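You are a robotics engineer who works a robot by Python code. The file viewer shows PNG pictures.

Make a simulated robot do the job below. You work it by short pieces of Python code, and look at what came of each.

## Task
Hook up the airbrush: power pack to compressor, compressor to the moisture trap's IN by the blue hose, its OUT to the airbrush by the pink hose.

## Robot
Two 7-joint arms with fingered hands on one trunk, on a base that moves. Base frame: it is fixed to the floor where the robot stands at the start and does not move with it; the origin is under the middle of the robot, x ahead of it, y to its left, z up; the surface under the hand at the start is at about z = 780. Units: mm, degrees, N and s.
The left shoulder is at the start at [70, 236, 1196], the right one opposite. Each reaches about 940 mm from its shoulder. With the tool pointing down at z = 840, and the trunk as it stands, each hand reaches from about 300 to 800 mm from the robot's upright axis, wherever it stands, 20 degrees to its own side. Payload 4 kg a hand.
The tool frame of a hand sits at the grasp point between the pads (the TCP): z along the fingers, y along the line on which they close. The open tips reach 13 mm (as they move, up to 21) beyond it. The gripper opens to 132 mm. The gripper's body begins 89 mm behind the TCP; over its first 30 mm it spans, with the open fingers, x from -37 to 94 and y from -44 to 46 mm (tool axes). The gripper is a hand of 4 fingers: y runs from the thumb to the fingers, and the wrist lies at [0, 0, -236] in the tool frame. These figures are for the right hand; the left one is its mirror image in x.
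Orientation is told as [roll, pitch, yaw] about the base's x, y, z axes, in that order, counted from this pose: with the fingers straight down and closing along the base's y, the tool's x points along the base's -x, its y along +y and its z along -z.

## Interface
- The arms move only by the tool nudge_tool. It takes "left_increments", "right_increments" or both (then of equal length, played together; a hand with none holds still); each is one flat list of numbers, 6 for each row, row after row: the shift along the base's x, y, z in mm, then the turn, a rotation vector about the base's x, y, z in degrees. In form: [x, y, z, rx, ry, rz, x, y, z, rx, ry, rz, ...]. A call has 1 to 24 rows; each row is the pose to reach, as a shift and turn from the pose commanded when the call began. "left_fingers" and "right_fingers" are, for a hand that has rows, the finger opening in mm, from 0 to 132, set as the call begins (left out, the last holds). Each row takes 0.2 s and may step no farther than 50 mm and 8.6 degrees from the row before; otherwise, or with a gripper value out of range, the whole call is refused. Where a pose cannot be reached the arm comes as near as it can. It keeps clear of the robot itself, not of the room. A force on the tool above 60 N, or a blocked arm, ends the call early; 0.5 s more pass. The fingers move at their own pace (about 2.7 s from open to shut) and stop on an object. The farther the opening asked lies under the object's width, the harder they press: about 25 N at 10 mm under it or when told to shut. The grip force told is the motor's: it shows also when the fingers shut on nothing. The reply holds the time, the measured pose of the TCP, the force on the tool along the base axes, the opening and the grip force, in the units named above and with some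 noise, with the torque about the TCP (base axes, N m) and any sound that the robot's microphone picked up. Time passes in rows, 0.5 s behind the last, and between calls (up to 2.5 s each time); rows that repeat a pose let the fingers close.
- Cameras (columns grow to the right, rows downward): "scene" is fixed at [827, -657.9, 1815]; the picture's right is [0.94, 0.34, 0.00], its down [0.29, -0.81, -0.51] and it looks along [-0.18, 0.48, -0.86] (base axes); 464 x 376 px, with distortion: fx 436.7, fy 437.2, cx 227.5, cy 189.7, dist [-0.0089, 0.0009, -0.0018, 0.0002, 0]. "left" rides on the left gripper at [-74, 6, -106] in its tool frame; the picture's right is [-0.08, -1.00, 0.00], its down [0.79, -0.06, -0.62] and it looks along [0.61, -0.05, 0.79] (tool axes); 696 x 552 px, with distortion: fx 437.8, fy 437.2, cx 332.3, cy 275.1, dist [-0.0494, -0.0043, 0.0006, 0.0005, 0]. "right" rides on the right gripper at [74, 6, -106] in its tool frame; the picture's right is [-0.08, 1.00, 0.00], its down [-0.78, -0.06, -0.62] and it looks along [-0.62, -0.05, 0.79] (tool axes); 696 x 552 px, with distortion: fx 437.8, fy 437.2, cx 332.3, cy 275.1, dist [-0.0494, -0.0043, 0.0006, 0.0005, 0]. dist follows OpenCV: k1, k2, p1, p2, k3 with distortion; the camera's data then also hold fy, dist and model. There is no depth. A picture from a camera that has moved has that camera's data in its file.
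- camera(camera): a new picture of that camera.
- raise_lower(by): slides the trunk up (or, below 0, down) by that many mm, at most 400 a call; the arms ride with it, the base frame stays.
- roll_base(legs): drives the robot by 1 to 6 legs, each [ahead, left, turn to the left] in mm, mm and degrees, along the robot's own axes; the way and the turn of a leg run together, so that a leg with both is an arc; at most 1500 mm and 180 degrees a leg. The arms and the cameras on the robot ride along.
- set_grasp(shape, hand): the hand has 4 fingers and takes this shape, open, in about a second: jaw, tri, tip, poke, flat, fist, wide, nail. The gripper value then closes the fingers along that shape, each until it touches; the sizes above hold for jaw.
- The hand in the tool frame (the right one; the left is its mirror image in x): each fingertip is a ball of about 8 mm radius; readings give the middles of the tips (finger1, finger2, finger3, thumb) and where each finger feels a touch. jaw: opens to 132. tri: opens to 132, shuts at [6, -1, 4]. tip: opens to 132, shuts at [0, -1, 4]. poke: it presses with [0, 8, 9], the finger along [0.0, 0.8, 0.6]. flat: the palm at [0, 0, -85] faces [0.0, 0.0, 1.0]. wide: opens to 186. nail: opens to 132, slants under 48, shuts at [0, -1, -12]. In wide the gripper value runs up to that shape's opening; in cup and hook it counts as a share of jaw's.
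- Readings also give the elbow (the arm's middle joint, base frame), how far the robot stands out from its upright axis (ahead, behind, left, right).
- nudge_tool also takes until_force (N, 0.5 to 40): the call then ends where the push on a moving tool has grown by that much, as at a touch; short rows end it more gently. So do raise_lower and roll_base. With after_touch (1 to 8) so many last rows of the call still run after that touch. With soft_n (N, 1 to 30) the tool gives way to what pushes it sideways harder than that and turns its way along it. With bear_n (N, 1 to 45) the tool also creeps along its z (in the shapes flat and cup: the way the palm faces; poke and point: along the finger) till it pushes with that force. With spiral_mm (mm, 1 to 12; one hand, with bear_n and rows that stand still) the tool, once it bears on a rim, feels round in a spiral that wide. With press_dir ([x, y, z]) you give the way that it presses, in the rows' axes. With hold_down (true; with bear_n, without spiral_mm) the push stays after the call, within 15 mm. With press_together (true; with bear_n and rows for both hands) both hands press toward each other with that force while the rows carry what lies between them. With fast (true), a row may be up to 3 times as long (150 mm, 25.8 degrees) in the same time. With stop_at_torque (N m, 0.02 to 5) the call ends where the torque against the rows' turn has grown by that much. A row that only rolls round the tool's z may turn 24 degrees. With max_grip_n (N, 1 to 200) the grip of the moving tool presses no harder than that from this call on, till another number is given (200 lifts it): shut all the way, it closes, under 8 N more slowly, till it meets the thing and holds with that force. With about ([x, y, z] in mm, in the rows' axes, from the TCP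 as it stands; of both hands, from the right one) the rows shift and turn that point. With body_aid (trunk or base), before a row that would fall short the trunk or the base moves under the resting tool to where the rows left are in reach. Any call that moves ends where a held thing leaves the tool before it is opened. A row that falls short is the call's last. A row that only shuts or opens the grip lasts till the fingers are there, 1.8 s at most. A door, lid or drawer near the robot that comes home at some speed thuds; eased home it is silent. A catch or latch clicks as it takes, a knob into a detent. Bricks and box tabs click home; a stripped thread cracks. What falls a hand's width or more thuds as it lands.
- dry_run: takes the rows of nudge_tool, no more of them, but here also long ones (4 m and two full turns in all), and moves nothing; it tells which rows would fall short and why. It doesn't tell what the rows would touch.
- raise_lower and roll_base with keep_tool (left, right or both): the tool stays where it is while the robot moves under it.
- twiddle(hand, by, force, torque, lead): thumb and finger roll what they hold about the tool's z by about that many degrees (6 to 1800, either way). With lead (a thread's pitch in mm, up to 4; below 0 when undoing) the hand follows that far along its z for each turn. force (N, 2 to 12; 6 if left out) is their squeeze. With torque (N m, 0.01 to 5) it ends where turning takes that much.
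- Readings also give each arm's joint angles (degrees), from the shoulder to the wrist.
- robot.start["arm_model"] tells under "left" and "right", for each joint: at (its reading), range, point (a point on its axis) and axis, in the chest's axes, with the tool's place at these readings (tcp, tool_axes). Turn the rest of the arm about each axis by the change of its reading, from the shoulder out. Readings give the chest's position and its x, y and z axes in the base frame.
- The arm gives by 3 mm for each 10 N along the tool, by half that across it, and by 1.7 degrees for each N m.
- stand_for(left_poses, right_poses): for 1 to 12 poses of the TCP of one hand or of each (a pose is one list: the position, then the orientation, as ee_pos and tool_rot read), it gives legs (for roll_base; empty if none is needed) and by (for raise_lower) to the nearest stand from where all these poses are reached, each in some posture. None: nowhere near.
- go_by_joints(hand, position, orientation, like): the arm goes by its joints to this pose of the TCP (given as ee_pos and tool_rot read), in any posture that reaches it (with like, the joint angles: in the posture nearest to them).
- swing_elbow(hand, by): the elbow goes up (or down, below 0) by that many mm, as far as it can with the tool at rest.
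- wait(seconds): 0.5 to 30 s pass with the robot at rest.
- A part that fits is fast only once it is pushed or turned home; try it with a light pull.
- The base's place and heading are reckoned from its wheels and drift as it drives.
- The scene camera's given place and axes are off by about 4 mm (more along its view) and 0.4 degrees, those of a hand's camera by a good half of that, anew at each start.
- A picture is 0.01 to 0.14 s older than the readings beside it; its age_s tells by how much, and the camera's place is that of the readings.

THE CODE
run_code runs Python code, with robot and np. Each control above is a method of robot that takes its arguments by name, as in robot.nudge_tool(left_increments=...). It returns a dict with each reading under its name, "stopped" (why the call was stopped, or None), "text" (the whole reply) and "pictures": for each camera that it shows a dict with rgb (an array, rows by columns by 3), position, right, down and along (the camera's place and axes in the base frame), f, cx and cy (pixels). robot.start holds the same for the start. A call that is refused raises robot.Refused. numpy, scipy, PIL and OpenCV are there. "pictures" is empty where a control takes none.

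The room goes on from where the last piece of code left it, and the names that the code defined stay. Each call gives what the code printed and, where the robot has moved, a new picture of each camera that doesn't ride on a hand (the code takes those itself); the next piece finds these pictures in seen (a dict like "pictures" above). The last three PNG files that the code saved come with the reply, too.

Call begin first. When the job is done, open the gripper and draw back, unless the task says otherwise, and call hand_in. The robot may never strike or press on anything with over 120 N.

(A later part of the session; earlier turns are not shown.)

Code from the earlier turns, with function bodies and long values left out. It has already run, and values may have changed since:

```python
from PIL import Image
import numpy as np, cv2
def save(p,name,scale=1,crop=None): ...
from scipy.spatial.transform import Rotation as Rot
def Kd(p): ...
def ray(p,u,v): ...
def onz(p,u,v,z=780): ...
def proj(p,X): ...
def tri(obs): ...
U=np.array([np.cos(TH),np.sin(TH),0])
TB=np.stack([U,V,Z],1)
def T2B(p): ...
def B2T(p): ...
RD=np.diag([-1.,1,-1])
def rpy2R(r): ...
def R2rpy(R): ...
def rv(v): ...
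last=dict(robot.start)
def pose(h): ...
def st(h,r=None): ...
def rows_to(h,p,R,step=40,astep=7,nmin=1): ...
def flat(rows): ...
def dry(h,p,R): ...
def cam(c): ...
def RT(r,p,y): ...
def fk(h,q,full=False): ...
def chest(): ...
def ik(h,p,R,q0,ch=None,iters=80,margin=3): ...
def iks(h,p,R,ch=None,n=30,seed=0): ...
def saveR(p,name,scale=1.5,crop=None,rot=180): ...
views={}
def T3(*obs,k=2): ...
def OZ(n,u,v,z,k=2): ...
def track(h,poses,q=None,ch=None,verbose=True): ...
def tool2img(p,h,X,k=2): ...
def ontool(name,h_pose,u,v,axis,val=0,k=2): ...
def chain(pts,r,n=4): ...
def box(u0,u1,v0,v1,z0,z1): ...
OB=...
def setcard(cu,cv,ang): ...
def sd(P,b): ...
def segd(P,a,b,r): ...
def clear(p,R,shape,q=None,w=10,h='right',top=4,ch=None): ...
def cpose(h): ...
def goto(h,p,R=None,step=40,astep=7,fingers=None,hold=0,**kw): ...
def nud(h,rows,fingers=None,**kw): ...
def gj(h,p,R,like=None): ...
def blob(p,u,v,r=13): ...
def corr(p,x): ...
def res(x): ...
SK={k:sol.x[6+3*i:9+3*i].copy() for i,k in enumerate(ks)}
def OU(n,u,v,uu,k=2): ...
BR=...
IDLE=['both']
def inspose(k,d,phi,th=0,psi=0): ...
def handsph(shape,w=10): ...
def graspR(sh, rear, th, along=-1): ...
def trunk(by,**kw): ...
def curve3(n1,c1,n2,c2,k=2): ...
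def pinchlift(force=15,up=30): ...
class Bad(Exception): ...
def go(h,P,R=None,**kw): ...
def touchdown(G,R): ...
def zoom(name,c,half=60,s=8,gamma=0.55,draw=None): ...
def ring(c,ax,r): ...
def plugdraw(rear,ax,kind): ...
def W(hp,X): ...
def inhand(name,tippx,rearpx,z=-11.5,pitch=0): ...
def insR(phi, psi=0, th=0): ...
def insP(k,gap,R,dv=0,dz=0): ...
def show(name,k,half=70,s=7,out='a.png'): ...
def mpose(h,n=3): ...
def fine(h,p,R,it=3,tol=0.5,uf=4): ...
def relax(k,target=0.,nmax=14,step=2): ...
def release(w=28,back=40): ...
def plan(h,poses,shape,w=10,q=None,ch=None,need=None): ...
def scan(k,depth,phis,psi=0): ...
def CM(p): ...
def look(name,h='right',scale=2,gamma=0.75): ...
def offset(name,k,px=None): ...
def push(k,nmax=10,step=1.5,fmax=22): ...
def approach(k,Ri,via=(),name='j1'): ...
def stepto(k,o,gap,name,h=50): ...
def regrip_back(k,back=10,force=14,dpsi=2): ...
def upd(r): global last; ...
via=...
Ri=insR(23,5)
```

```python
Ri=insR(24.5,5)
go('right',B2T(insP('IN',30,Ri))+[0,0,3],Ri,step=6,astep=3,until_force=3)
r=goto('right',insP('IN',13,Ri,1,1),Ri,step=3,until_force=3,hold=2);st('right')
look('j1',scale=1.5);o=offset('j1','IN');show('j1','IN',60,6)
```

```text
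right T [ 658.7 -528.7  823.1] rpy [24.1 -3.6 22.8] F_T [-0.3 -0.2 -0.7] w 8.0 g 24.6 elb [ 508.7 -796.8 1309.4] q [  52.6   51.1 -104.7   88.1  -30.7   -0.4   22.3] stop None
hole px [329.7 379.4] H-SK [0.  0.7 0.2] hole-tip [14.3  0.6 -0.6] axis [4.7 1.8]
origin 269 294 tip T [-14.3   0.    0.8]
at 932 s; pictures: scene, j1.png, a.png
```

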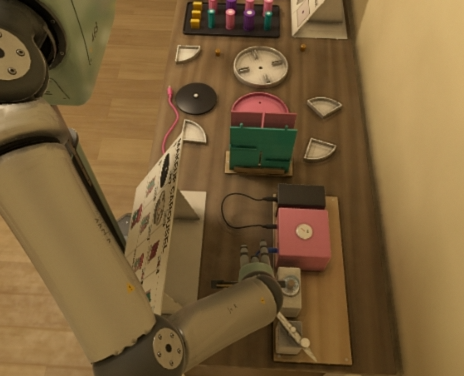

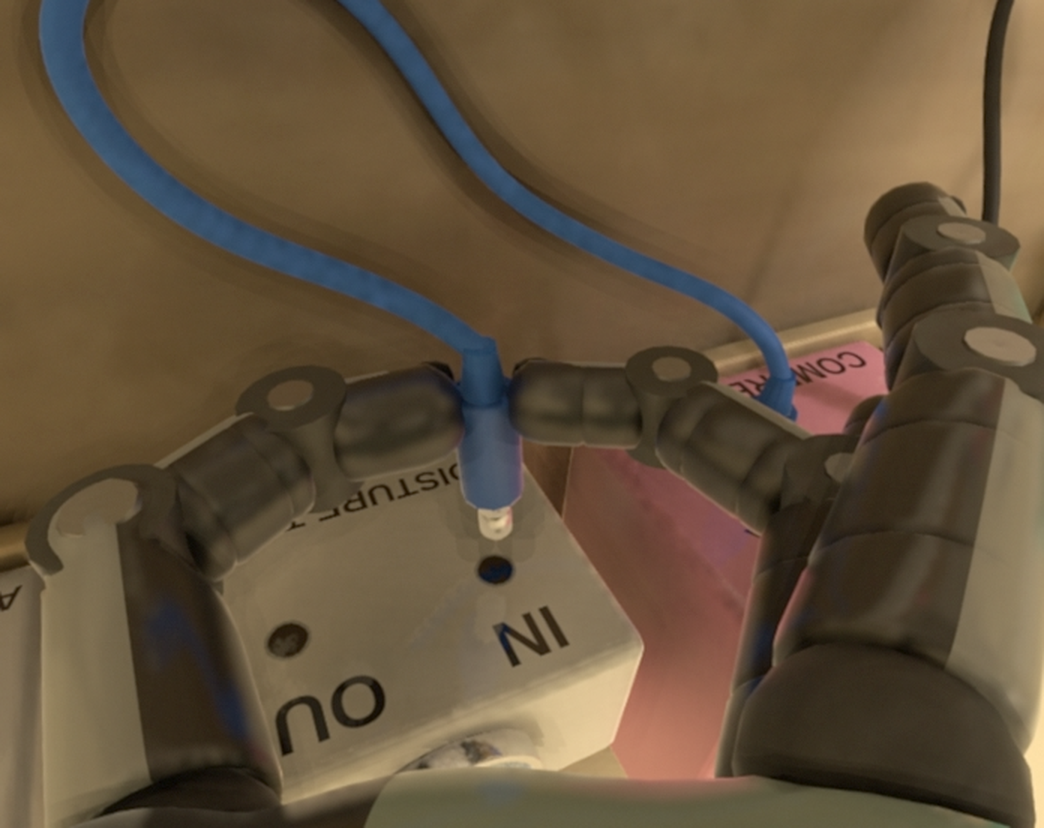

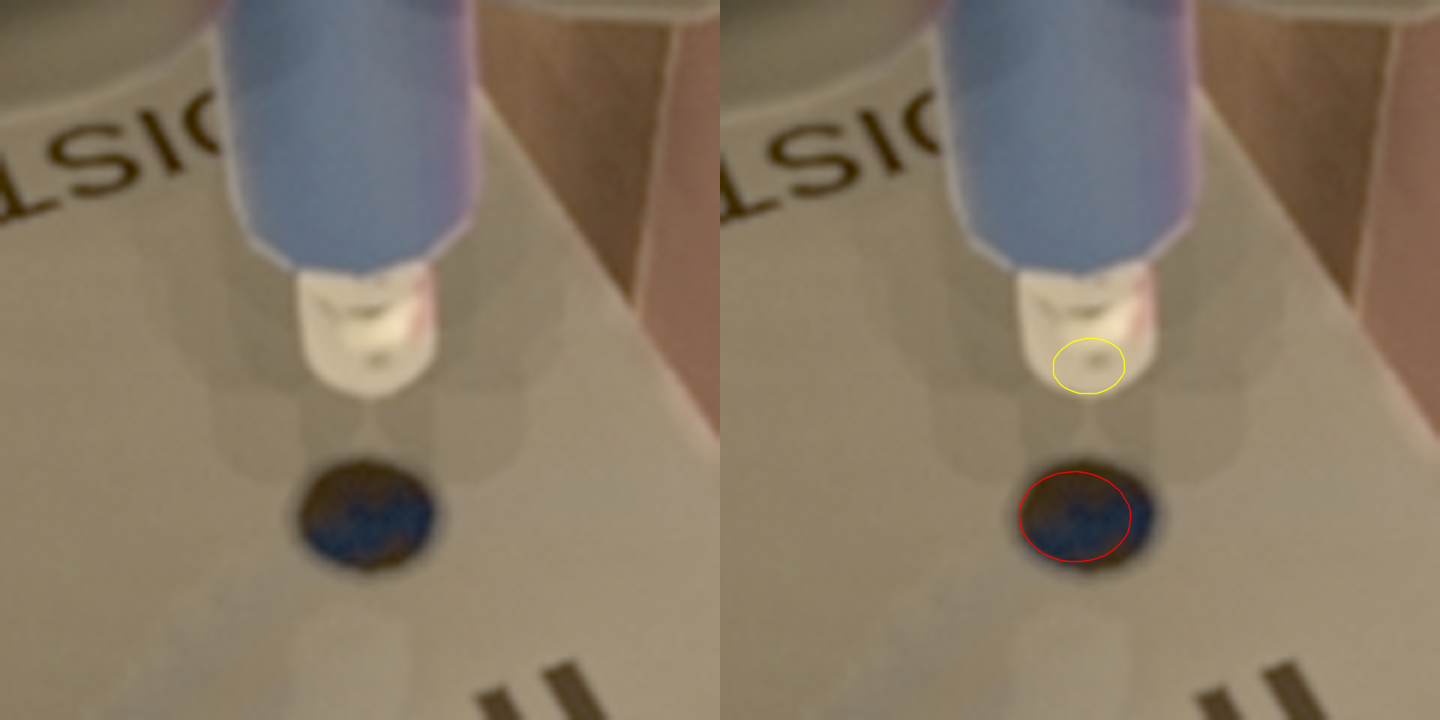

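```python
o=stepto('IN',o,5,'j2');st('right');print(last.get('right_mean force'),last['right_touch'])
```

```text
hole px [327.5 367. ] H-SK [ 0.   0.7 -0.7] hole-tip [ 4.6 -1.3  1.2] axis [4.7 1.9]
origin 280 304 tip T [-4.6  2.  -1.9]
right T [ 669.  -527.6  821.2] rpy [24.1 -3.6 22.8] F_T [-0.4 -0.3 -0.4] w 8.0 g 25.2 elb [ 513.8 -791.9 1311.2] q [  53.8   49.9 -105.9   86.4  -30.5    0.7   22.9] stop None
[0.11, -0.51, -0.19] [None, [0.2, 4.7, -11.7], None, [-0.1, -7.8, -13.7]]
at 934 s; pictures: scene, a.png
```

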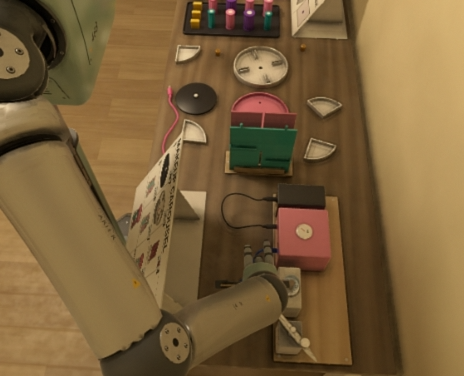

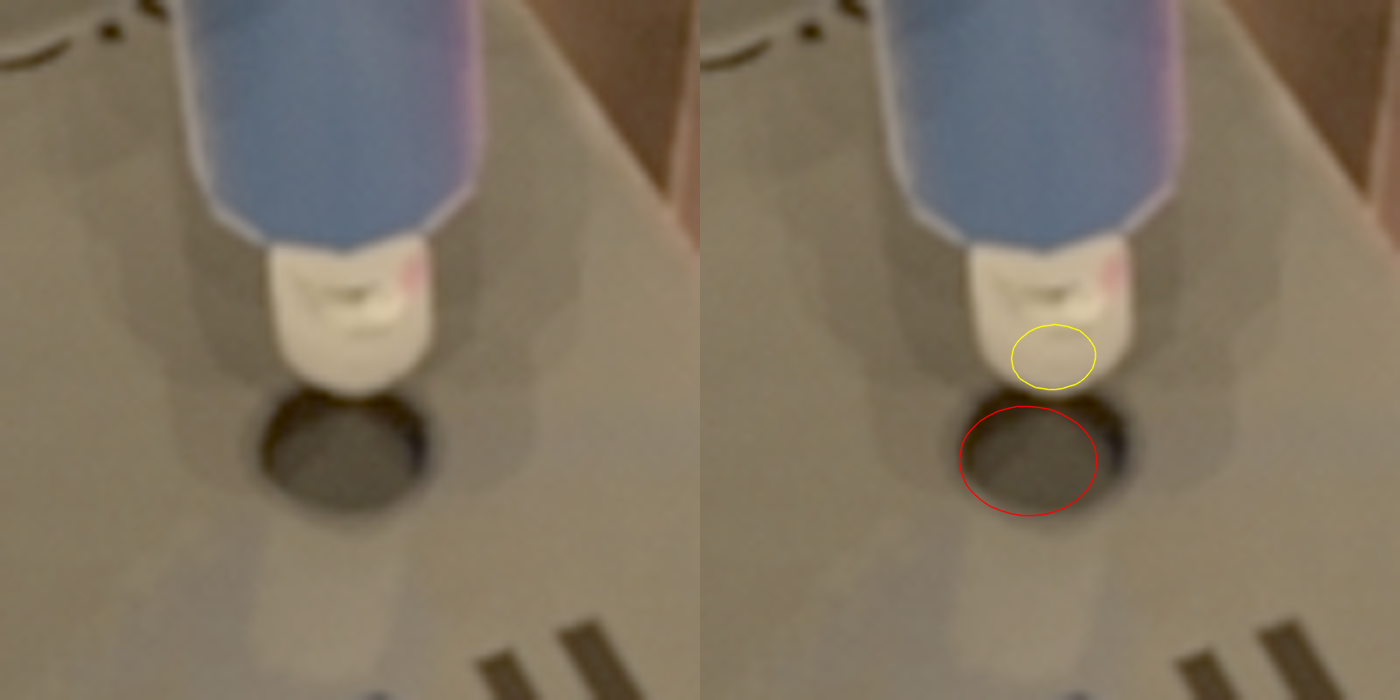

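```python
d=T2B([2,o[1]*0.8,o[2]*0.8]);nud('right',[list(d/2)+[0,0,0],list(d)+[0,0,0],list(d)+[0,0,0]])
look('j3',scale=0);o=offset('j3','IN',px=None)
r=nud('right',[list(U*i)+[0,0,0] for i in np.arange(1,12,1.)],until_force=4);st('right');print(last['right_touch'],last['right_fingertips'])
look('j4',scale=1.5);show('j4','IN',50,7)
```

```text
hole px [324.  359.3] H-SK [ 0.  -0.9 -0.1] hole-tip [ 1.  -2.3  0.4] axis [4.6 1.9]
right T [ 677.9 -528.   823.2] rpy [24.1 -3.7 22.6] F_T [-1.8 -0.5 -0.1] w 8.0 g 25.1 elb [ 518.1 -788.2 1310.4] q [  54.1   49.4 -105.4   85.3  -31.2    1.5   22.8] stop stopped in row 10 (right hand): the force on the tool changed by as much as was asked; the commanded pose now lies on the row's line, as far along as the tool got
[None, [0.3, 5.2, -11.7], None, [-0.1, -8.3, -14.4]] [[23.2, 77.8, 3.5], [0.1, 10.3, -12.2], [-22.7, 85.6, 1.1], [-0.1, -13.9, -14.3]]
origin 279 304 tip T [ 4.9  0.3 -0.7]
at 938 s; pictures: scene, j4.png, a.png
```

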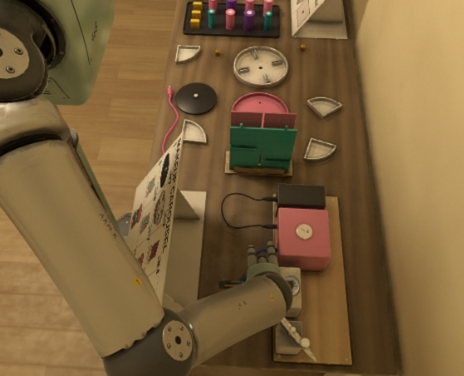

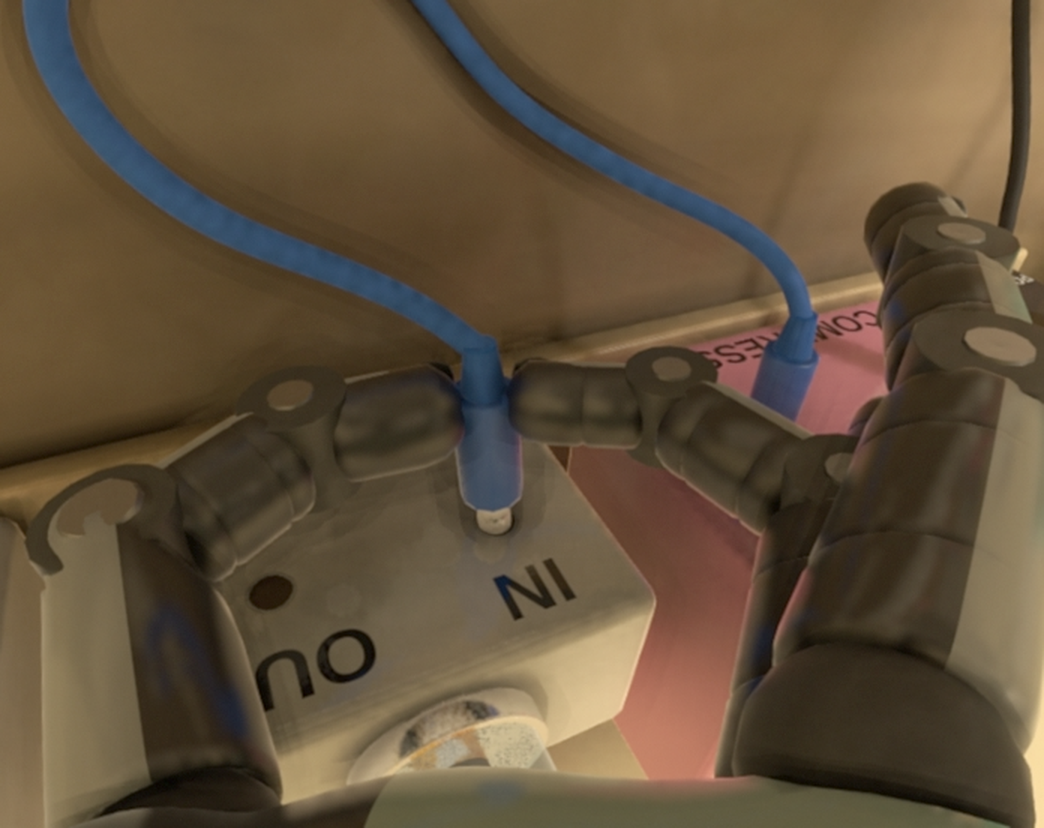

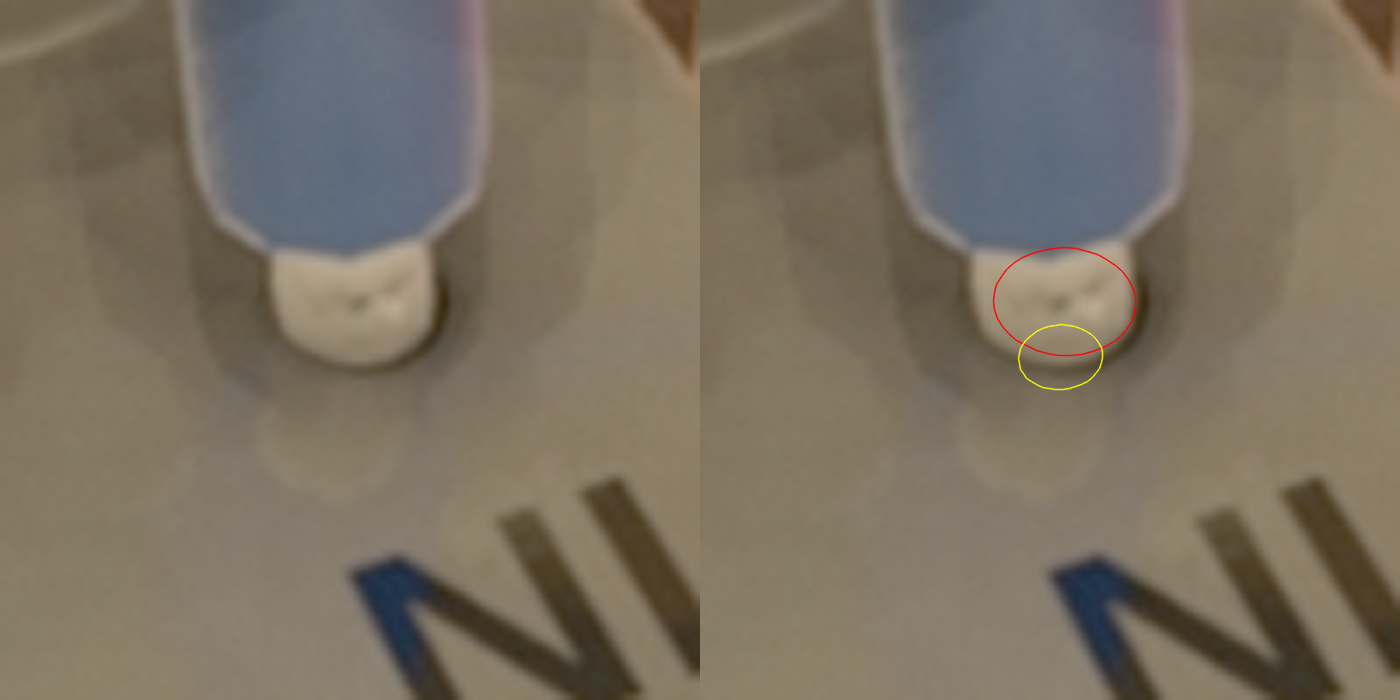

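```python
hp=pose('right');print([B2T(W(hp,np.array(t))) for t in last['right_fingertips']])
print(clear(hp[0],hp[1],'nail',top=6));print(last['right_ft_torque'],B2T(last['right_ft_torque']),last.get('right_mean force'))
print(OU('j4',270,593,706.6,k=1.5), OZ('j4',790,358,834,k=1.5))
```

```text
[array([ 646.5, -458.1,  850.3]), array([ 676.4, -523.7,  838.6]), array([ 691.2, -447.9,  858.6]), array([ 679.2, -546.5,  830.7])]
[(4, 'f-23', 'comp'), (5, 'body', 'brush'), (6, 'f-23', 'brush'), (11, 'th', 'brush'), (12, 'blk', 'brush'), (14, 'th', 'trap')]
[-0.02, -0.02, -0.06] [-0.  -0.  -0.1] [-0.92, -0.77, -0.17]
[ 706.6 -580.2  834.6] [ 682.6 -457.7  834. ]
at 938 s; pictures: none, as the robot has not moved
```

```python
def hs2():
    S=handsph('nail',8)
    for x,t in((-23,[-23,84,2]),(23,[23,78,3.5])):
        S['f%d'%x]=np.array(chain([t,[x,73,-14]],9,4)+chain([[x,73,-14],[x,57,-38],[x,30,-75]],12.5,4),float)
    S['th']=np.array(chain([[0,-14,-13],[0,-32,-15]],9.5,4)+chain([[0,-32,-15],[0,-54,-42],[0,-32,-78]],12.5,4),float)
    return S
def clear2(p,R,top=4,S=None):
    res=[]
    for k,s in (S or hs2()).items():
        P=(s[:,:3]@R.T+p)@TB;r=s[:,3]
        for n,b in OB.items():res.append((round(float((sd(P,b)-r).min()),1),k,n))
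        for i,x in enumerate(BR):res.append((round(float((segd(P,*x)-r).min()),1),k,'br%d'%i))
    res.sort();return res[:top]
print(clear2(*pose('right')))
PINP=np.array([0,-1.5,-12.])
def poseAt(k,depth,phi,psi,th,L=33.6):
    R=TB@rv([phi,0,0])@rv([0,0,psi])@rv([0,-th,0])@RD
    return T2B(SK[k]+[depth-L,0,0])-R@PINP,R
S=hs2();out=[]
for th in (0,5,10,15,20,25):
    best=[]
    for phi in range(20,62,3):
        for psi in (3,6,8,10):
            c=clear2(*poseAt('IN',14,phi,psi,th),S=S,top=3);best.append((c[0][0],phi,psi,c))
    for ps in (3,6,8,10):
        b=max([x for x in best if x[2]==ps],key=lambda x:x[0]);print(th,b)
```

```text
[(0.8, 'f-23', 'comp'), (4.7, 'body', 'br0'), (8.3, 'th', 'br0'), (8.9, 'f-23', 'br4')]
0 (-9.6, 59, 3, [(-9.6, 'body', 'br0'), (-8.0, 'body', 'abase'), (-7.1, 'body', 'trap')])
0 (-8.0, 32, 6, [(-8.0, 'f-23', 'comp'), (-5.3, 'body', 'br0'), (1.6, 'th', 'trap')])
0 (-5.6, 32, 8, [(-5.6, 'f-23', 'comp'), (-5.1, 'body', 'br0'), (-0.2, 'th', 'trap')])
0 (-3.6, 29, 10, [(-3.6, 'f-23', 'comp'), (-2.0, 'th', 'trap'), (-1.9, 'body', 'br0')])
5 (-9.4, 59, 3, [(-9.4, 'body', 'br0'), (-5.2, 'body', 'abase'), (-1.9, 'f-23', 'br2')])
5 (-7.7, 20, 6, [(-7.7, 'f-23', 'comp'), (2.6, 'f23', 'br4'), (4.2, 'th', 'trap')])
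5 (-5.1, 26, 8, [(-5.1, 'f-23', 'comp'), (2.4, 'body', 'br0'), (2.4, 'th', 'trap')])
5 (-2.5, 29, 10, [(-2.5, 'f-23', 'comp'), (-2.3, 'body', 'br0'), (0.5, 'th', 'trap')])
10 (-9.9, 41, 3, [(-9.9, 'body', 'br0'), (-3.5, 'f-23', 'comp'), (6.0, 'th', 'trap')])
10 (-7.1, 32, 6, [(-7.1, 'f-23', 'comp'), (-3.7, 'body', 'br0'), (4.4, 'th', 'trap')])
10 (-4.4, 32, 8, [(-4.4, 'f-23', 'comp'), (-3.8, 'body', 'br0'), (3.4, 'th', 'trap')])
10 (-1.9, 20, 10, [(-1.9, 'f-23', 'comp'), (2.3, 'th', 'trap'), (4.6, 'f23', 'br4')])
15 (-5.5, 38, 3, [(-5.5, 'f-23', 'comp'), (-5.4, 'body', 'br0'), (6.3, 'th', 'trap')])
15 (-5.9, 38, 6, [(-5.9, 'body', 'br0'), (-4.0, 'f-23', 'comp'), (4.7, 'th', 'trap')])
15 (-3.4, 32, 8, [(-3.4, 'f-23', 'comp'), (-1.8, 'body', 'br0'), (3.6, 'th', 'trap')])
15 (-1.3, 29, 10, [(-1.3, 'f-23', 'comp'), (1.6, 'body', 'br0'), (2.5, 'th', 'trap')])
20 (-1.6, 41, 3, [(-1.6, 'body', 'br0'), (-0.0, 'f-23', 'comp'), (6.5, 'th', 'trap')])
20 (-2.7, 38, 6, [(-2.7, 'f-23', 'comp'), (-1.1, 'body', 'br0'), (4.9, 'th', 'trap')])
20 (-1.9, 38, 8, [(-1.9, 'body', 'br0'), (-0.8, 'f-23', 'comp'), (3.9, 'th', 'trap')])
20 (-0.2, 35, 10, [(-0.2, 'f-23', 'comp'), (0.3, 'body', 'br0'), (2.8, 'th', 'trap')])
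25 (4.3, 44, 3, [(4.3, 'body', 'br0'), (4.6, 'f-23', 'comp'), (6.8, 'th', 'trap')])
25 (3.4, 44, 6, [(3.4, 'body', 'br0'), (5.2, 'th', 'trap'), (6.0, 'f-23', 'comp')])
25 (3.8, 41, 8, [(3.8, 'f-23', 'comp'), (4.0, 'body', 'br0'), (4.1, 'th', 'trap')])
25 (3.0, 41, 10, [(3.0, 'th', 'trap'), (3.1, 'body', 'br0'), (5.5, 'f-23', 'comp')])
at 938 s; pictures: none, as the robot has not moved
```

```python
def pivstep(k,du,dv,dz,dpsi,dth,dphi=0,n=4):
    p,R=cpose('right');c=p+R@PINP
    R2=TB@rv([dphi,0,0])@TB.T@R@rv([0,0,-dpsi])@rv([0,-dth,0])
    p2=c+T2B([du,dv,dz])-R2@PINP
    w=Rot.from_matrix(R2@R.T).as_rotvec(degrees=True)
    rows=[list((p2-p)*min(1,i/2))+list(w*min(1,i/2)) for i in range(1,n+2)]
    r=nud('right',rows);hp=pose('right')
    print('pin',B2T(W(hp,PINP))-SK[k]+[33.6,0,0],'F',B2T(r.get('right_mean force',r['right_ft_force'])),'Tq',np.round(B2T(r['right_ft_torque']),2).tolist(),'w',r['right_gripper_width'],'f3',r['right_fingertips'][2],'x',np.round(np.degrees(B2T(-hp[1][:,0])[1:]),1),clear2(*hp,top=3))
p,R=cpose('right');print(B2T(-R[:,0]),B2T(-(R@rv([0,0,-2]))[:,0]),B2T(-(R@rv([0,-2,0]))[:,0]),B2T(-(R@rv([0,-2,0]))[:,2]),B2T(-R[:,2]))
hp=pose('right');print(B2T(W(hp,PINP))-SK['IN']+[33.6,0,0])
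```

```text
[1.  0.1 0.1] [1.  0.1 0.1] [1.  0.1 0.1] [-0.1 -0.4  0.9] [-0.  -0.4  0.9]
[ 4.8 -2.1 -0.4]
at 939 s; pictures: scene
```

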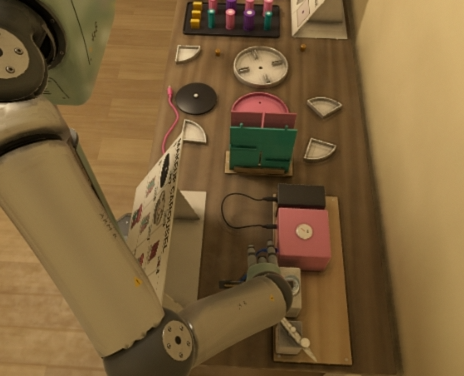

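```python
for i in range(3):
    pivstep('IN',1.5,1.0,0.2,1.2,1.5)
look('j5',scale=1.5);show('j5','IN',50,7)
```

```text
pin [ 3.1 -2.6 -0.3] F [-3.3 -1.2 -0.6] Tq [0.03, -0.05, -0.09] w 7.9 f3 [-23.2, 86.5, -0.3] x [5.9 5.5] [(4.5, 'f-23', 'comp'), (5.1, 'body', 'br0'), (8.9, 'th', 'br0')]
pin [ 4.7 -2.4 -1.8] F [-4.6 -2.1 -0.4] Tq [0.04, -0.01, -0.11] w 7.9 f3 [-23.2, 86.5, -0.3] x [6. 7.] [(4.3, 'f-23', 'comp'), (4.7, 'body', 'br0'), (8.7, 'f-23', 'br4')]
pin [ 6.1 -2.6  0.1] F [-4.8 -2.6 -1.6] Tq [0.05, -0.05, -0.11] w 7.5 f3 [-23.4, 87.1, 0.7] x [6.8 9.3] [(5.4, 'body', 'br0'), (5.5, 'f-23', 'comp'), (8.3, 'th', 'br0')]
origin 280 304 tip T [6.1 2.1 4.1]
at 943 s; pictures: scene, j5.png, a.png
```

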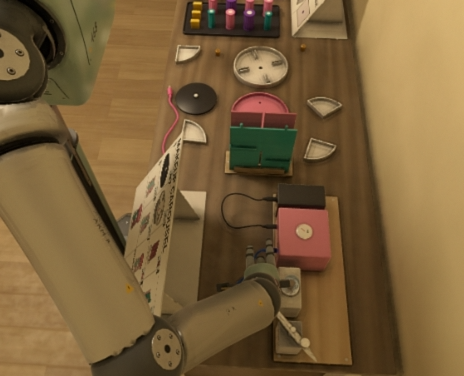

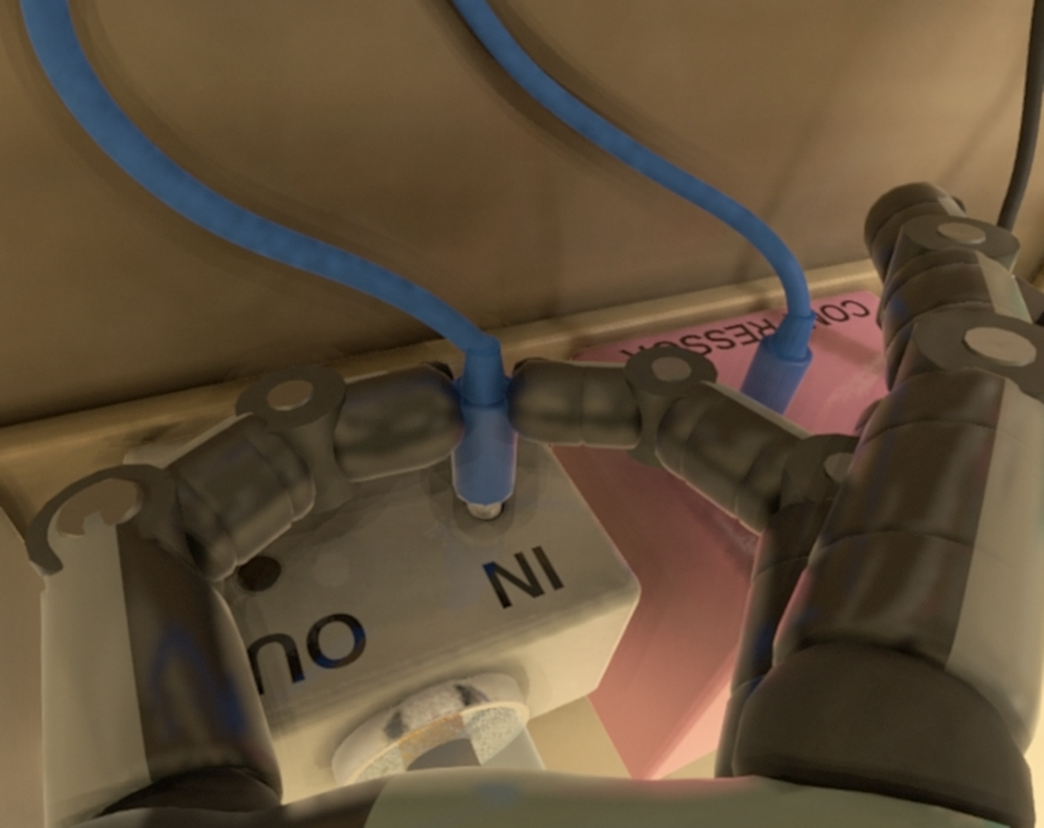

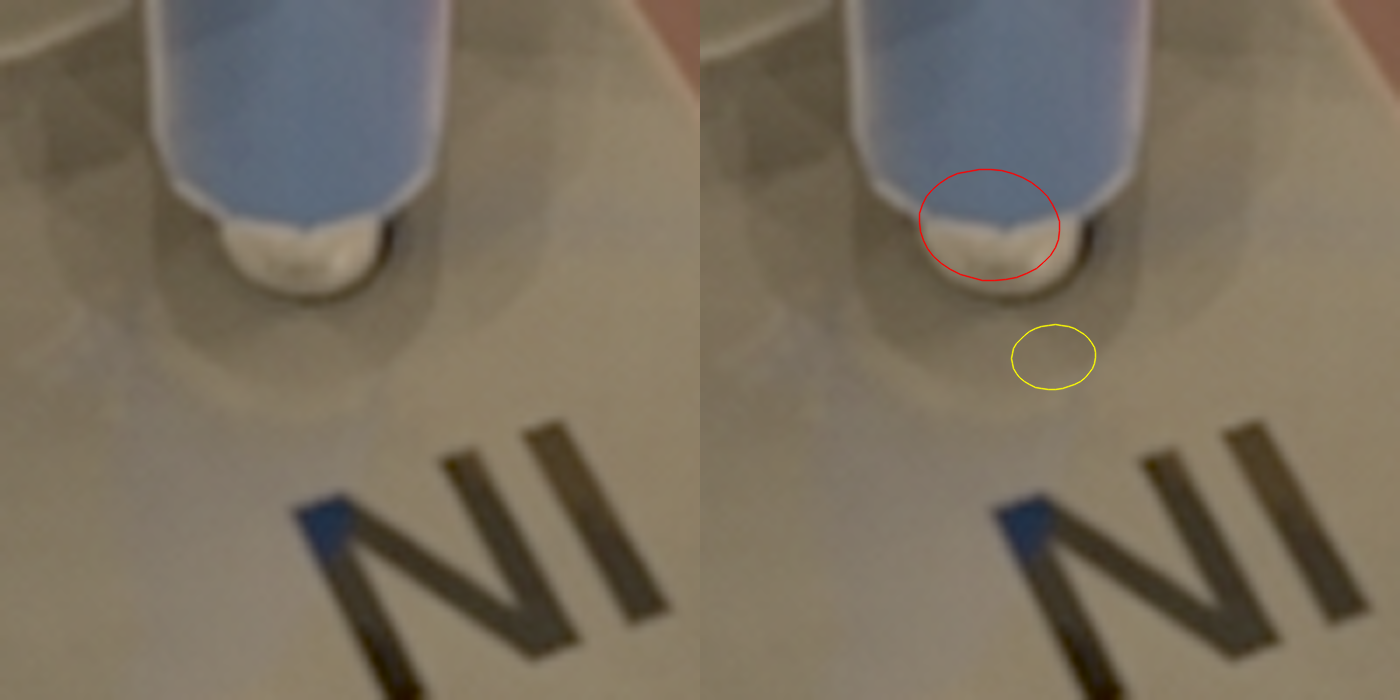

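```python
for i in range(7):
    pivstep('IN',1.7,0.5 if i<3 else 0,0,0.4 if i<3 else 0,0)
    if B2T(last['right_mean force'])[0]<-13:break
look('j6',scale=1.5);show('j6','IN',50,7)
```

```text
pin [ 8.4 -1.9 -0.3] F [-4.9 -3.3 -1.3] Tq [0.02, 0.0, -0.16] w 7.5 f3 [-23.4, 87.1, 0.7] x [6.7 9.2] [(3.0, 'f-23', 'comp'), (4.5, 'body', 'br0'), (6.4, 'th', 'trap')]
pin [ 8.7 -1.7 -0.7] F [-7.  -3.6 -0.9] Tq [0.06, 0.0, -0.17] w 7.6 f3 [-23.4, 87.1, 0.7] x [7.2 9.5] [(3.4, 'f-23', 'comp'), (4.5, 'body', 'br0'), (5.7, 'th', 'trap')]
pin [ 7.2 -1.3 -0.6] F [-9.7 -3.7 -0.4] Tq [0.06, -0.08, -0.18] w 7.6 f3 [-23.4, 87.1, 0.7] x [7.6 9.6] [(5.3, 'f-23', 'comp'), (5.5, 'body', 'br0'), (6.9, 'th', 'trap')]
pin [ 7.3 -1.3 -0.6] F [-11.2  -4.3  -0.2] Tq [0.04, -0.1, -0.2] w 7.5 f3 [-23.4, 87.1, 0.7] x [7.6 9.6] [(5.2, 'f-23', 'comp'), (5.5, 'body', 'br0'), (6.7, 'th', 'trap')]
pin [ 7.6 -1.2 -1. ] F [-14.3  -4.4   0.5] Tq [0.04, -0.12, -0.2] w 7.6 f3 [-23.4, 87.1, 0.7] x [7.6 9.5] [(4.8, 'f-23', 'comp'), (5.1, 'body', 'br0'), (6.4, 'th', 'trap')]
origin 280 304 tip T [7.6 2.7 2.5]
at 949 s; pictures: scene, j6.png, a.png
```

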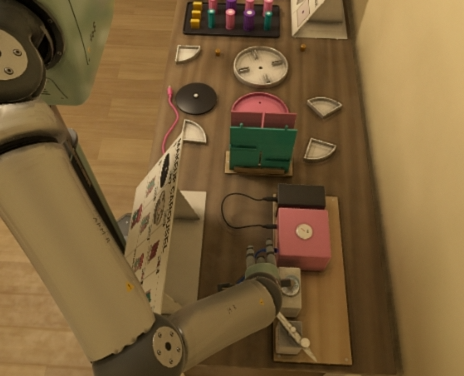

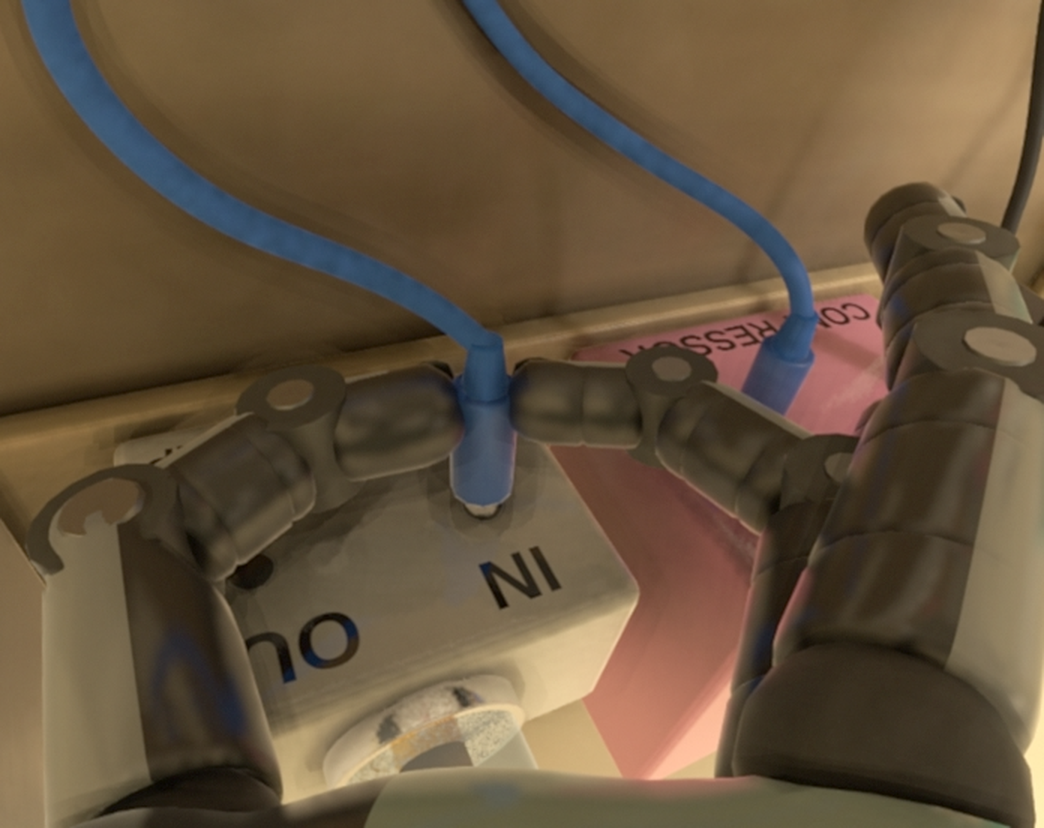

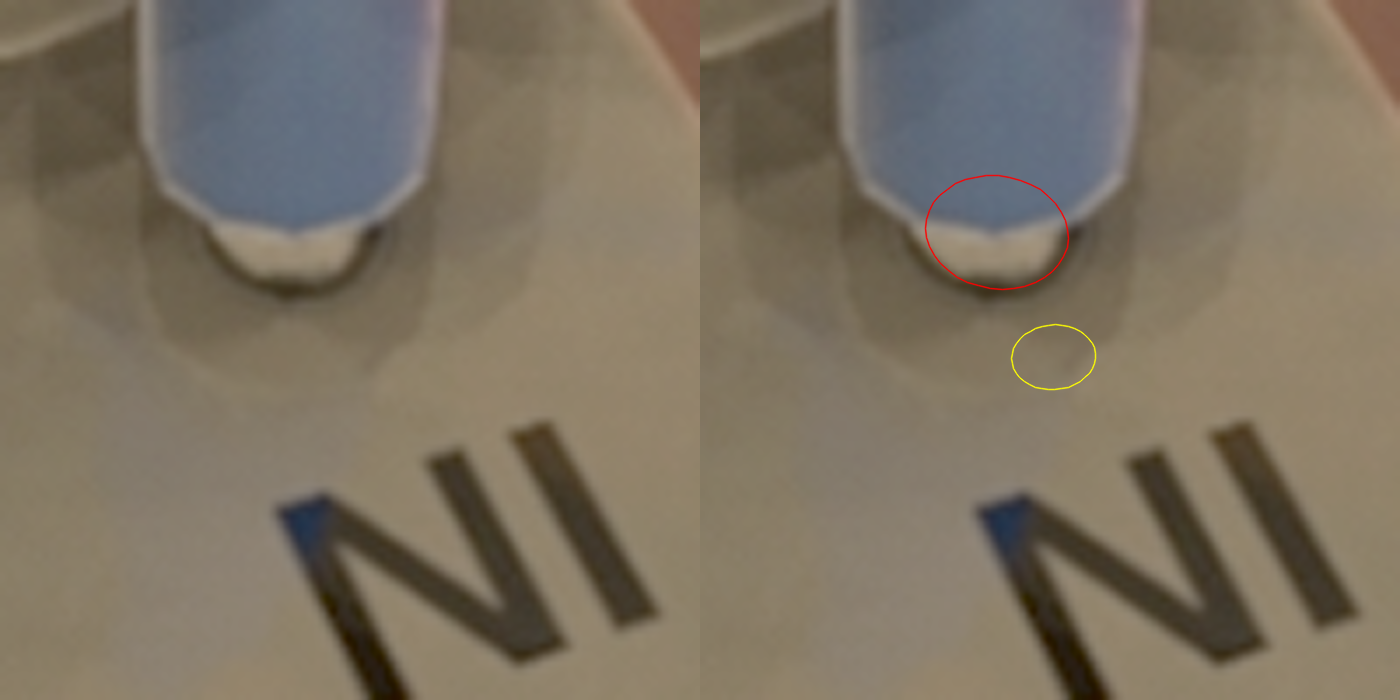

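```python
for i in range(4):pivstep('IN',-2,0,0,0,0,n=3)
nud('right',[[0]*6]*5,0,max_grip_n=8);upd(robot.wait(seconds=1));st('right');print(last['right_fingertips'],last['right_touch'],B2T(last['right_mean force']))
look('j7',scale=0);show('j7','IN',50,7)
```

```text
pin [ 7.6 -1.3 -0.7] F [-11.3  -3.5   0.2] Tq [0.09, -0.06, -0.2] w 7.5 f3 [-23.4, 87.1, 0.7] x [7.5 9.7] [(4.9, 'f-23', 'comp'), (5.4, 'body', 'br0'), (6.6, 'th', 'trap')]
pin [ 7.4 -1.2 -0.5] F [-9.3 -4.1 -0.5] Tq [0.04, -0.02, -0.2] w 7.5 f3 [-23.4, 87.1, 0.7] x [7.5 9.7] [(5.1, 'f-23', 'comp'), (5.6, 'body', 'br0'), (6.8, 'th', 'trap')]
pin [ 7.2 -1.1 -0.1] F [-6.2 -3.9 -1.2] Tq [0.04, -0.0, -0.17] w 7.6 f3 [-23.4, 87.1, 0.7] x [7.5 9.8] [(5.4, 'f-23', 'comp'), (6.0, 'body', 'br0'), (7.0, 'th', 'trap')]
pin [ 7.6 -1.5  0.3] F [-3.4 -3.7 -1.6] Tq [0.08, 0.02, -0.15] w 7.5 f3 [-23.4, 87.1, 0.7] x [7.5 9.8] [(5.0, 'f-23', 'comp'), (5.8, 'body', 'br0'), (6.6, 'th', 'trap')]
right T [ 680.7 -526.2  825.2] rpy [24.1 -9.9 25.1] F_T [-2.8 -3.6  0.1] w 7.8 g 8.0 elb [ 509.5 -796.3 1312.8] q [  52.5   51.2 -105.3   87.8  -25.6   -1.5   17.3] stop None
[[22.4, 77.0, 3.8], [0.3, 9.0, -11.4], [-23.4, 87.1, 0.7], [-0.4, -16.0, -12.3]] [None, [1.0, 5.1, -11.4], None, [-1.1, -8.8, -11.9]] [-3.7 -3.2  0.4]
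origin 280 304 tip T [7.3 4.7 6.1]
at 955 s; pictures: scene, a.png
```

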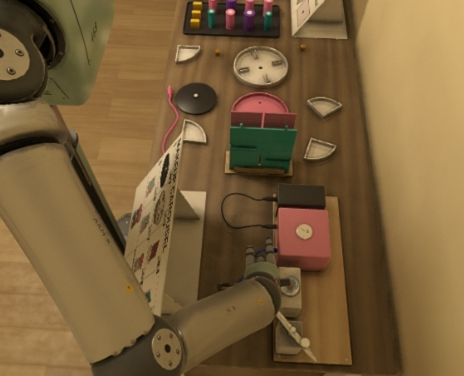

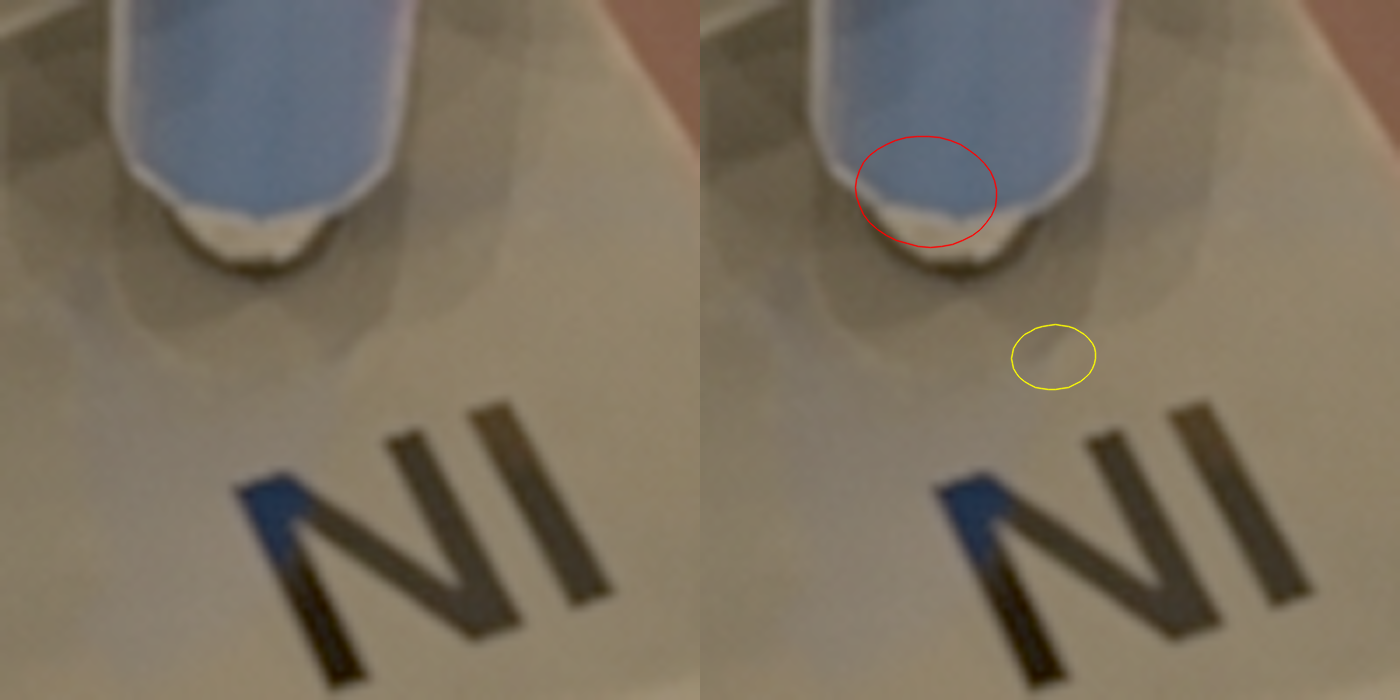

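```python
def nullside(k,n=4,tol=1.0):
    for i in range(n):
        F=B2T(last['right_mean force'])
        if abs(F[1])<tol and abs(F[2])<tol:break
        pivstep(k,0,np.clip(F[1]*0.6,-1.5,1.5),np.clip(F[2]*0.6,-1.5,1.5),0,0,n=3)
nullside('IN')
nud('right',[[0]*6]*5,0,max_grip_n=25);upd(robot.wait(seconds=1));st('right');print(last['right_fingertips'],last['right_touch'],B2T(last['right_mean force']))
nullside('IN')
def feed(k,n=10,step=1.7,fmax=16):
    for i in range(n):
        F=B2T(last['right_mean force'])
        if F[0]<-fmax:break
        pivstep(k,step,np.clip(F[1]*0.3,-.7,.7),np.clip(F[2]*0.3,-.7,.7),0,0,n=3)
feed('IN',10,1.7,15)
look('j8',scale=1.5);show('j8','IN',50,7)
```

```text
pin [ 6.7 -0.5  1.5] F [-3.5 -2.7 -0.2] Tq [0.03, 0.01, -0.08] w 7.7 f3 [-23.4, 87.1, 0.7] x [7.6 9.9] [(6.2, 'f-23', 'comp'), (7.3, 'th', 'trap'), (7.4, 'body', 'br0')]
pin [ 7.7 -0.7  1.8] F [-4.7 -0.8 -0.1] Tq [0.01, -0.03, -0.09] w 7.8 f3 [-23.4, 87.1, 0.7] x [7.7 9.9] [(5.3, 'f-23', 'comp'), (6.2, 'th', 'trap'), (7.1, 'body', 'br0')]
right T [ 681.8 -527.   825.3] rpy [24.1 -9.9 25.1] F_T [-4.  -1.8 -0.5] w 6.8 g 24.8 elb [ 507.4 -797.1 1308.1] q [  52.5   51.3 -105.3   87.6  -25.7   -1.1   17.2] stop None
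[[22.4, 78.1, 3.1], [0.3, 9.0, -11.4], [-22.7, 83.9, 1.0], [0.2, -14.5, -13.0]] [None, [0.7, 5.0, -12.2], None, [-1.2, -8.1, -13.5]] [-4.3 -1.5 -0.7]
pin [ 8.5 -2.5  1. ] F [-3.4 -0.7 -0.2] Tq [0.04, -0.02, -0.1] w 6.4 f3 [-22.7, 83.9, 1.0] x [7.7 9.9] [(4.5, 'f-23', 'comp'), (4.9, 'body', 'br0'), (5.4, 'th', 'trap')]
pin [ 8.7 -1.2  1. ] F [-5.1  0.3  0.5] Tq [0.04, -0.01, -0.08] w 6.3 f3 [-22.7, 83.9, 1.0] x [7.7 9.9] [(4.3, 'f-23', 'comp'), (5.2, 'th', 'trap'), (5.9, 'body', 'br0')]
pin [ 8.9 -1.4  0.9] F [-8.6 -0.   0.5] Tq [-0.02, -0.04, -0.1] w 6.4 f3 [-22.7, 83.9, 1.0] x [7.7 9.9] [(4.1, 'f-23', 'comp'), (5.0, 'th', 'trap'), (5.6, 'body', 'br0')]
pin [ 9.  -1.4  0.9] F [-9.6 -0.2  1.1] Tq [-0.01, -0.13, -0.08] w 6.4 f3 [-22.7, 83.9, 1.0] x [7.6 9.6] [(3.6, 'f-23', 'comp'), (5.0, 'th', 'trap'), (5.6, 'body', 'br0')]
pin [ 9.1 -1.7  1.3] F [-11.   -0.5   0.2] Tq [-0.02, -0.08, -0.14] w 6.3 f3 [-22.7, 83.9, 1.0] x [7.7 9.7] [(3.7, 'f-23', 'comp'), (4.8, 'th', 'trap'), (5.6, 'body', 'br0')]
pin [10.7 -3.1  0.9] F [-12.5  -0.5   1.3] Tq [-0.0, -0.1, -0.12] w 6.3 f3 [-22.7, 83.9, 1.0] x [7.7 9.7] [(2.2, 'f-23', 'comp'), (3.2, 'th', 'trap'), (4.0, 'body', 'br0')]
pin [11.  -3.3  1.2] F [-14.9  -0.    1. ] Tq [-0.0, -0.15, -0.14] w 6.3 f3 [-22.7, 83.9, 1.0] x [7.7 9.6] [(1.8, 'f-23', 'comp'), (2.9, 'th', 'trap'), (4.0, 'body', 'br0')]
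pin [ 9.5 -3.5  0.7] F [-17.5  -0.2   0.9] Tq [-0.01, -0.17, -0.12] w 6.3 f3 [-22.7, 83.9, 1.0] x [8.  9.5] [(3.5, 'f-23', 'comp'), (3.7, 'body', 'br0'), (4.1, 'th', 'trap')]
origin 280 304 tip T [10.3  1.9  4.8]
at 966 s; pictures: scene, j8.png, a.png
```

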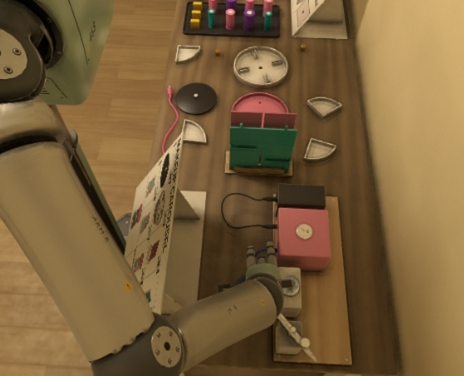

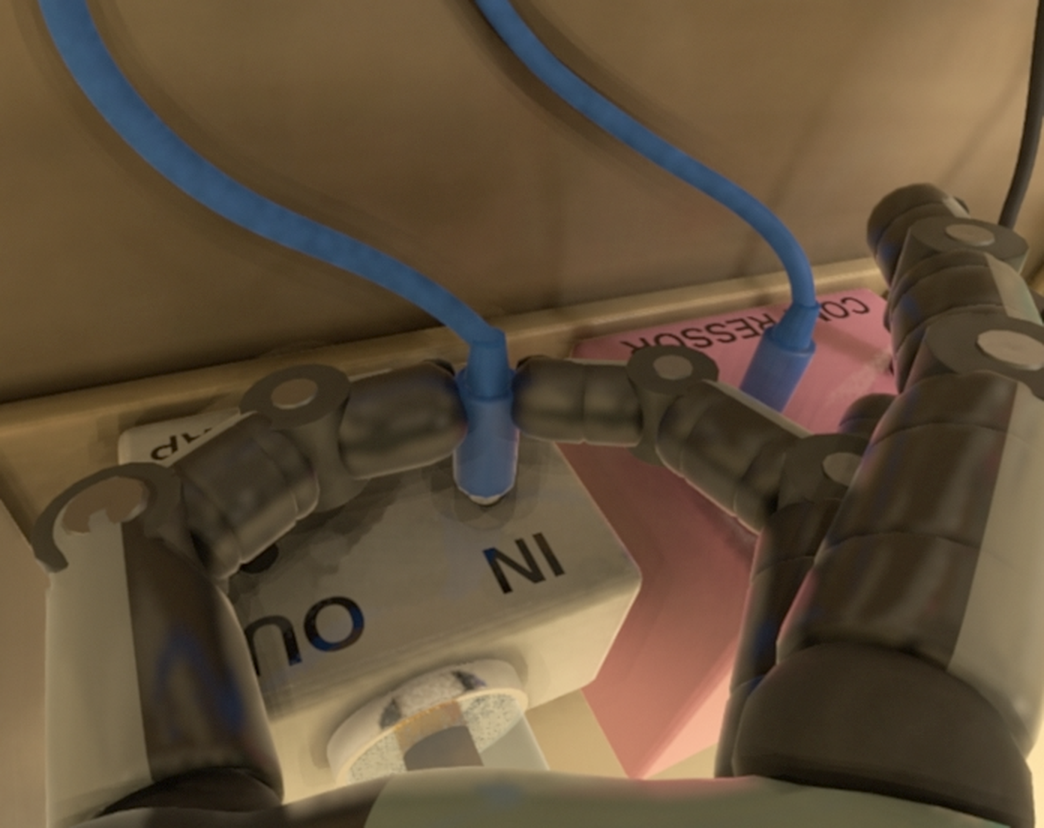

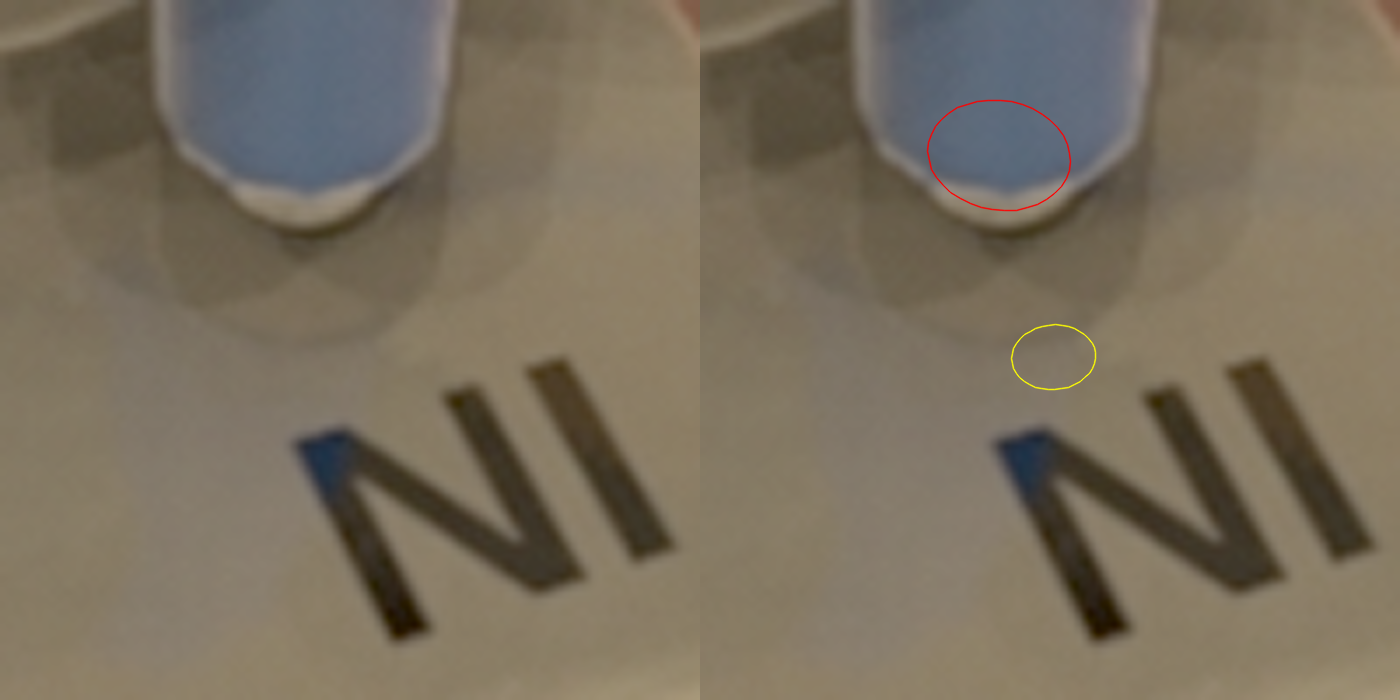

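```python
def axview(name,k,hpx,half=75,s=6):
    p=views[name];H=T2B(OU(name,*hpx,SK[k][0],k=1));c=proj(p,H-U*15)[0]
    dr=[(ring(H,U,3.6),(255,0,0))]+[(ring(H-U*g,U,6.25),(255,255,0)) for g in (GAP,GAP+26)]+[(ring(H-U*(GAP+36),U,3.6),(0,255,0))]
    Image.fromarray(np.hstack([zoom(name,c,half,s),zoom(name,c,half,s,draw=dr)])).save('a.png');print('H-SK',B2T(H)-SK[k],'origin',c-half)
GAP=5
axview('j8','IN',(280+305/7,304+178/7))
```

```text
H-SK [ 0.  -0.2  1.6] origin [254.  222.1]
at 966 s; pictures: a.png
```

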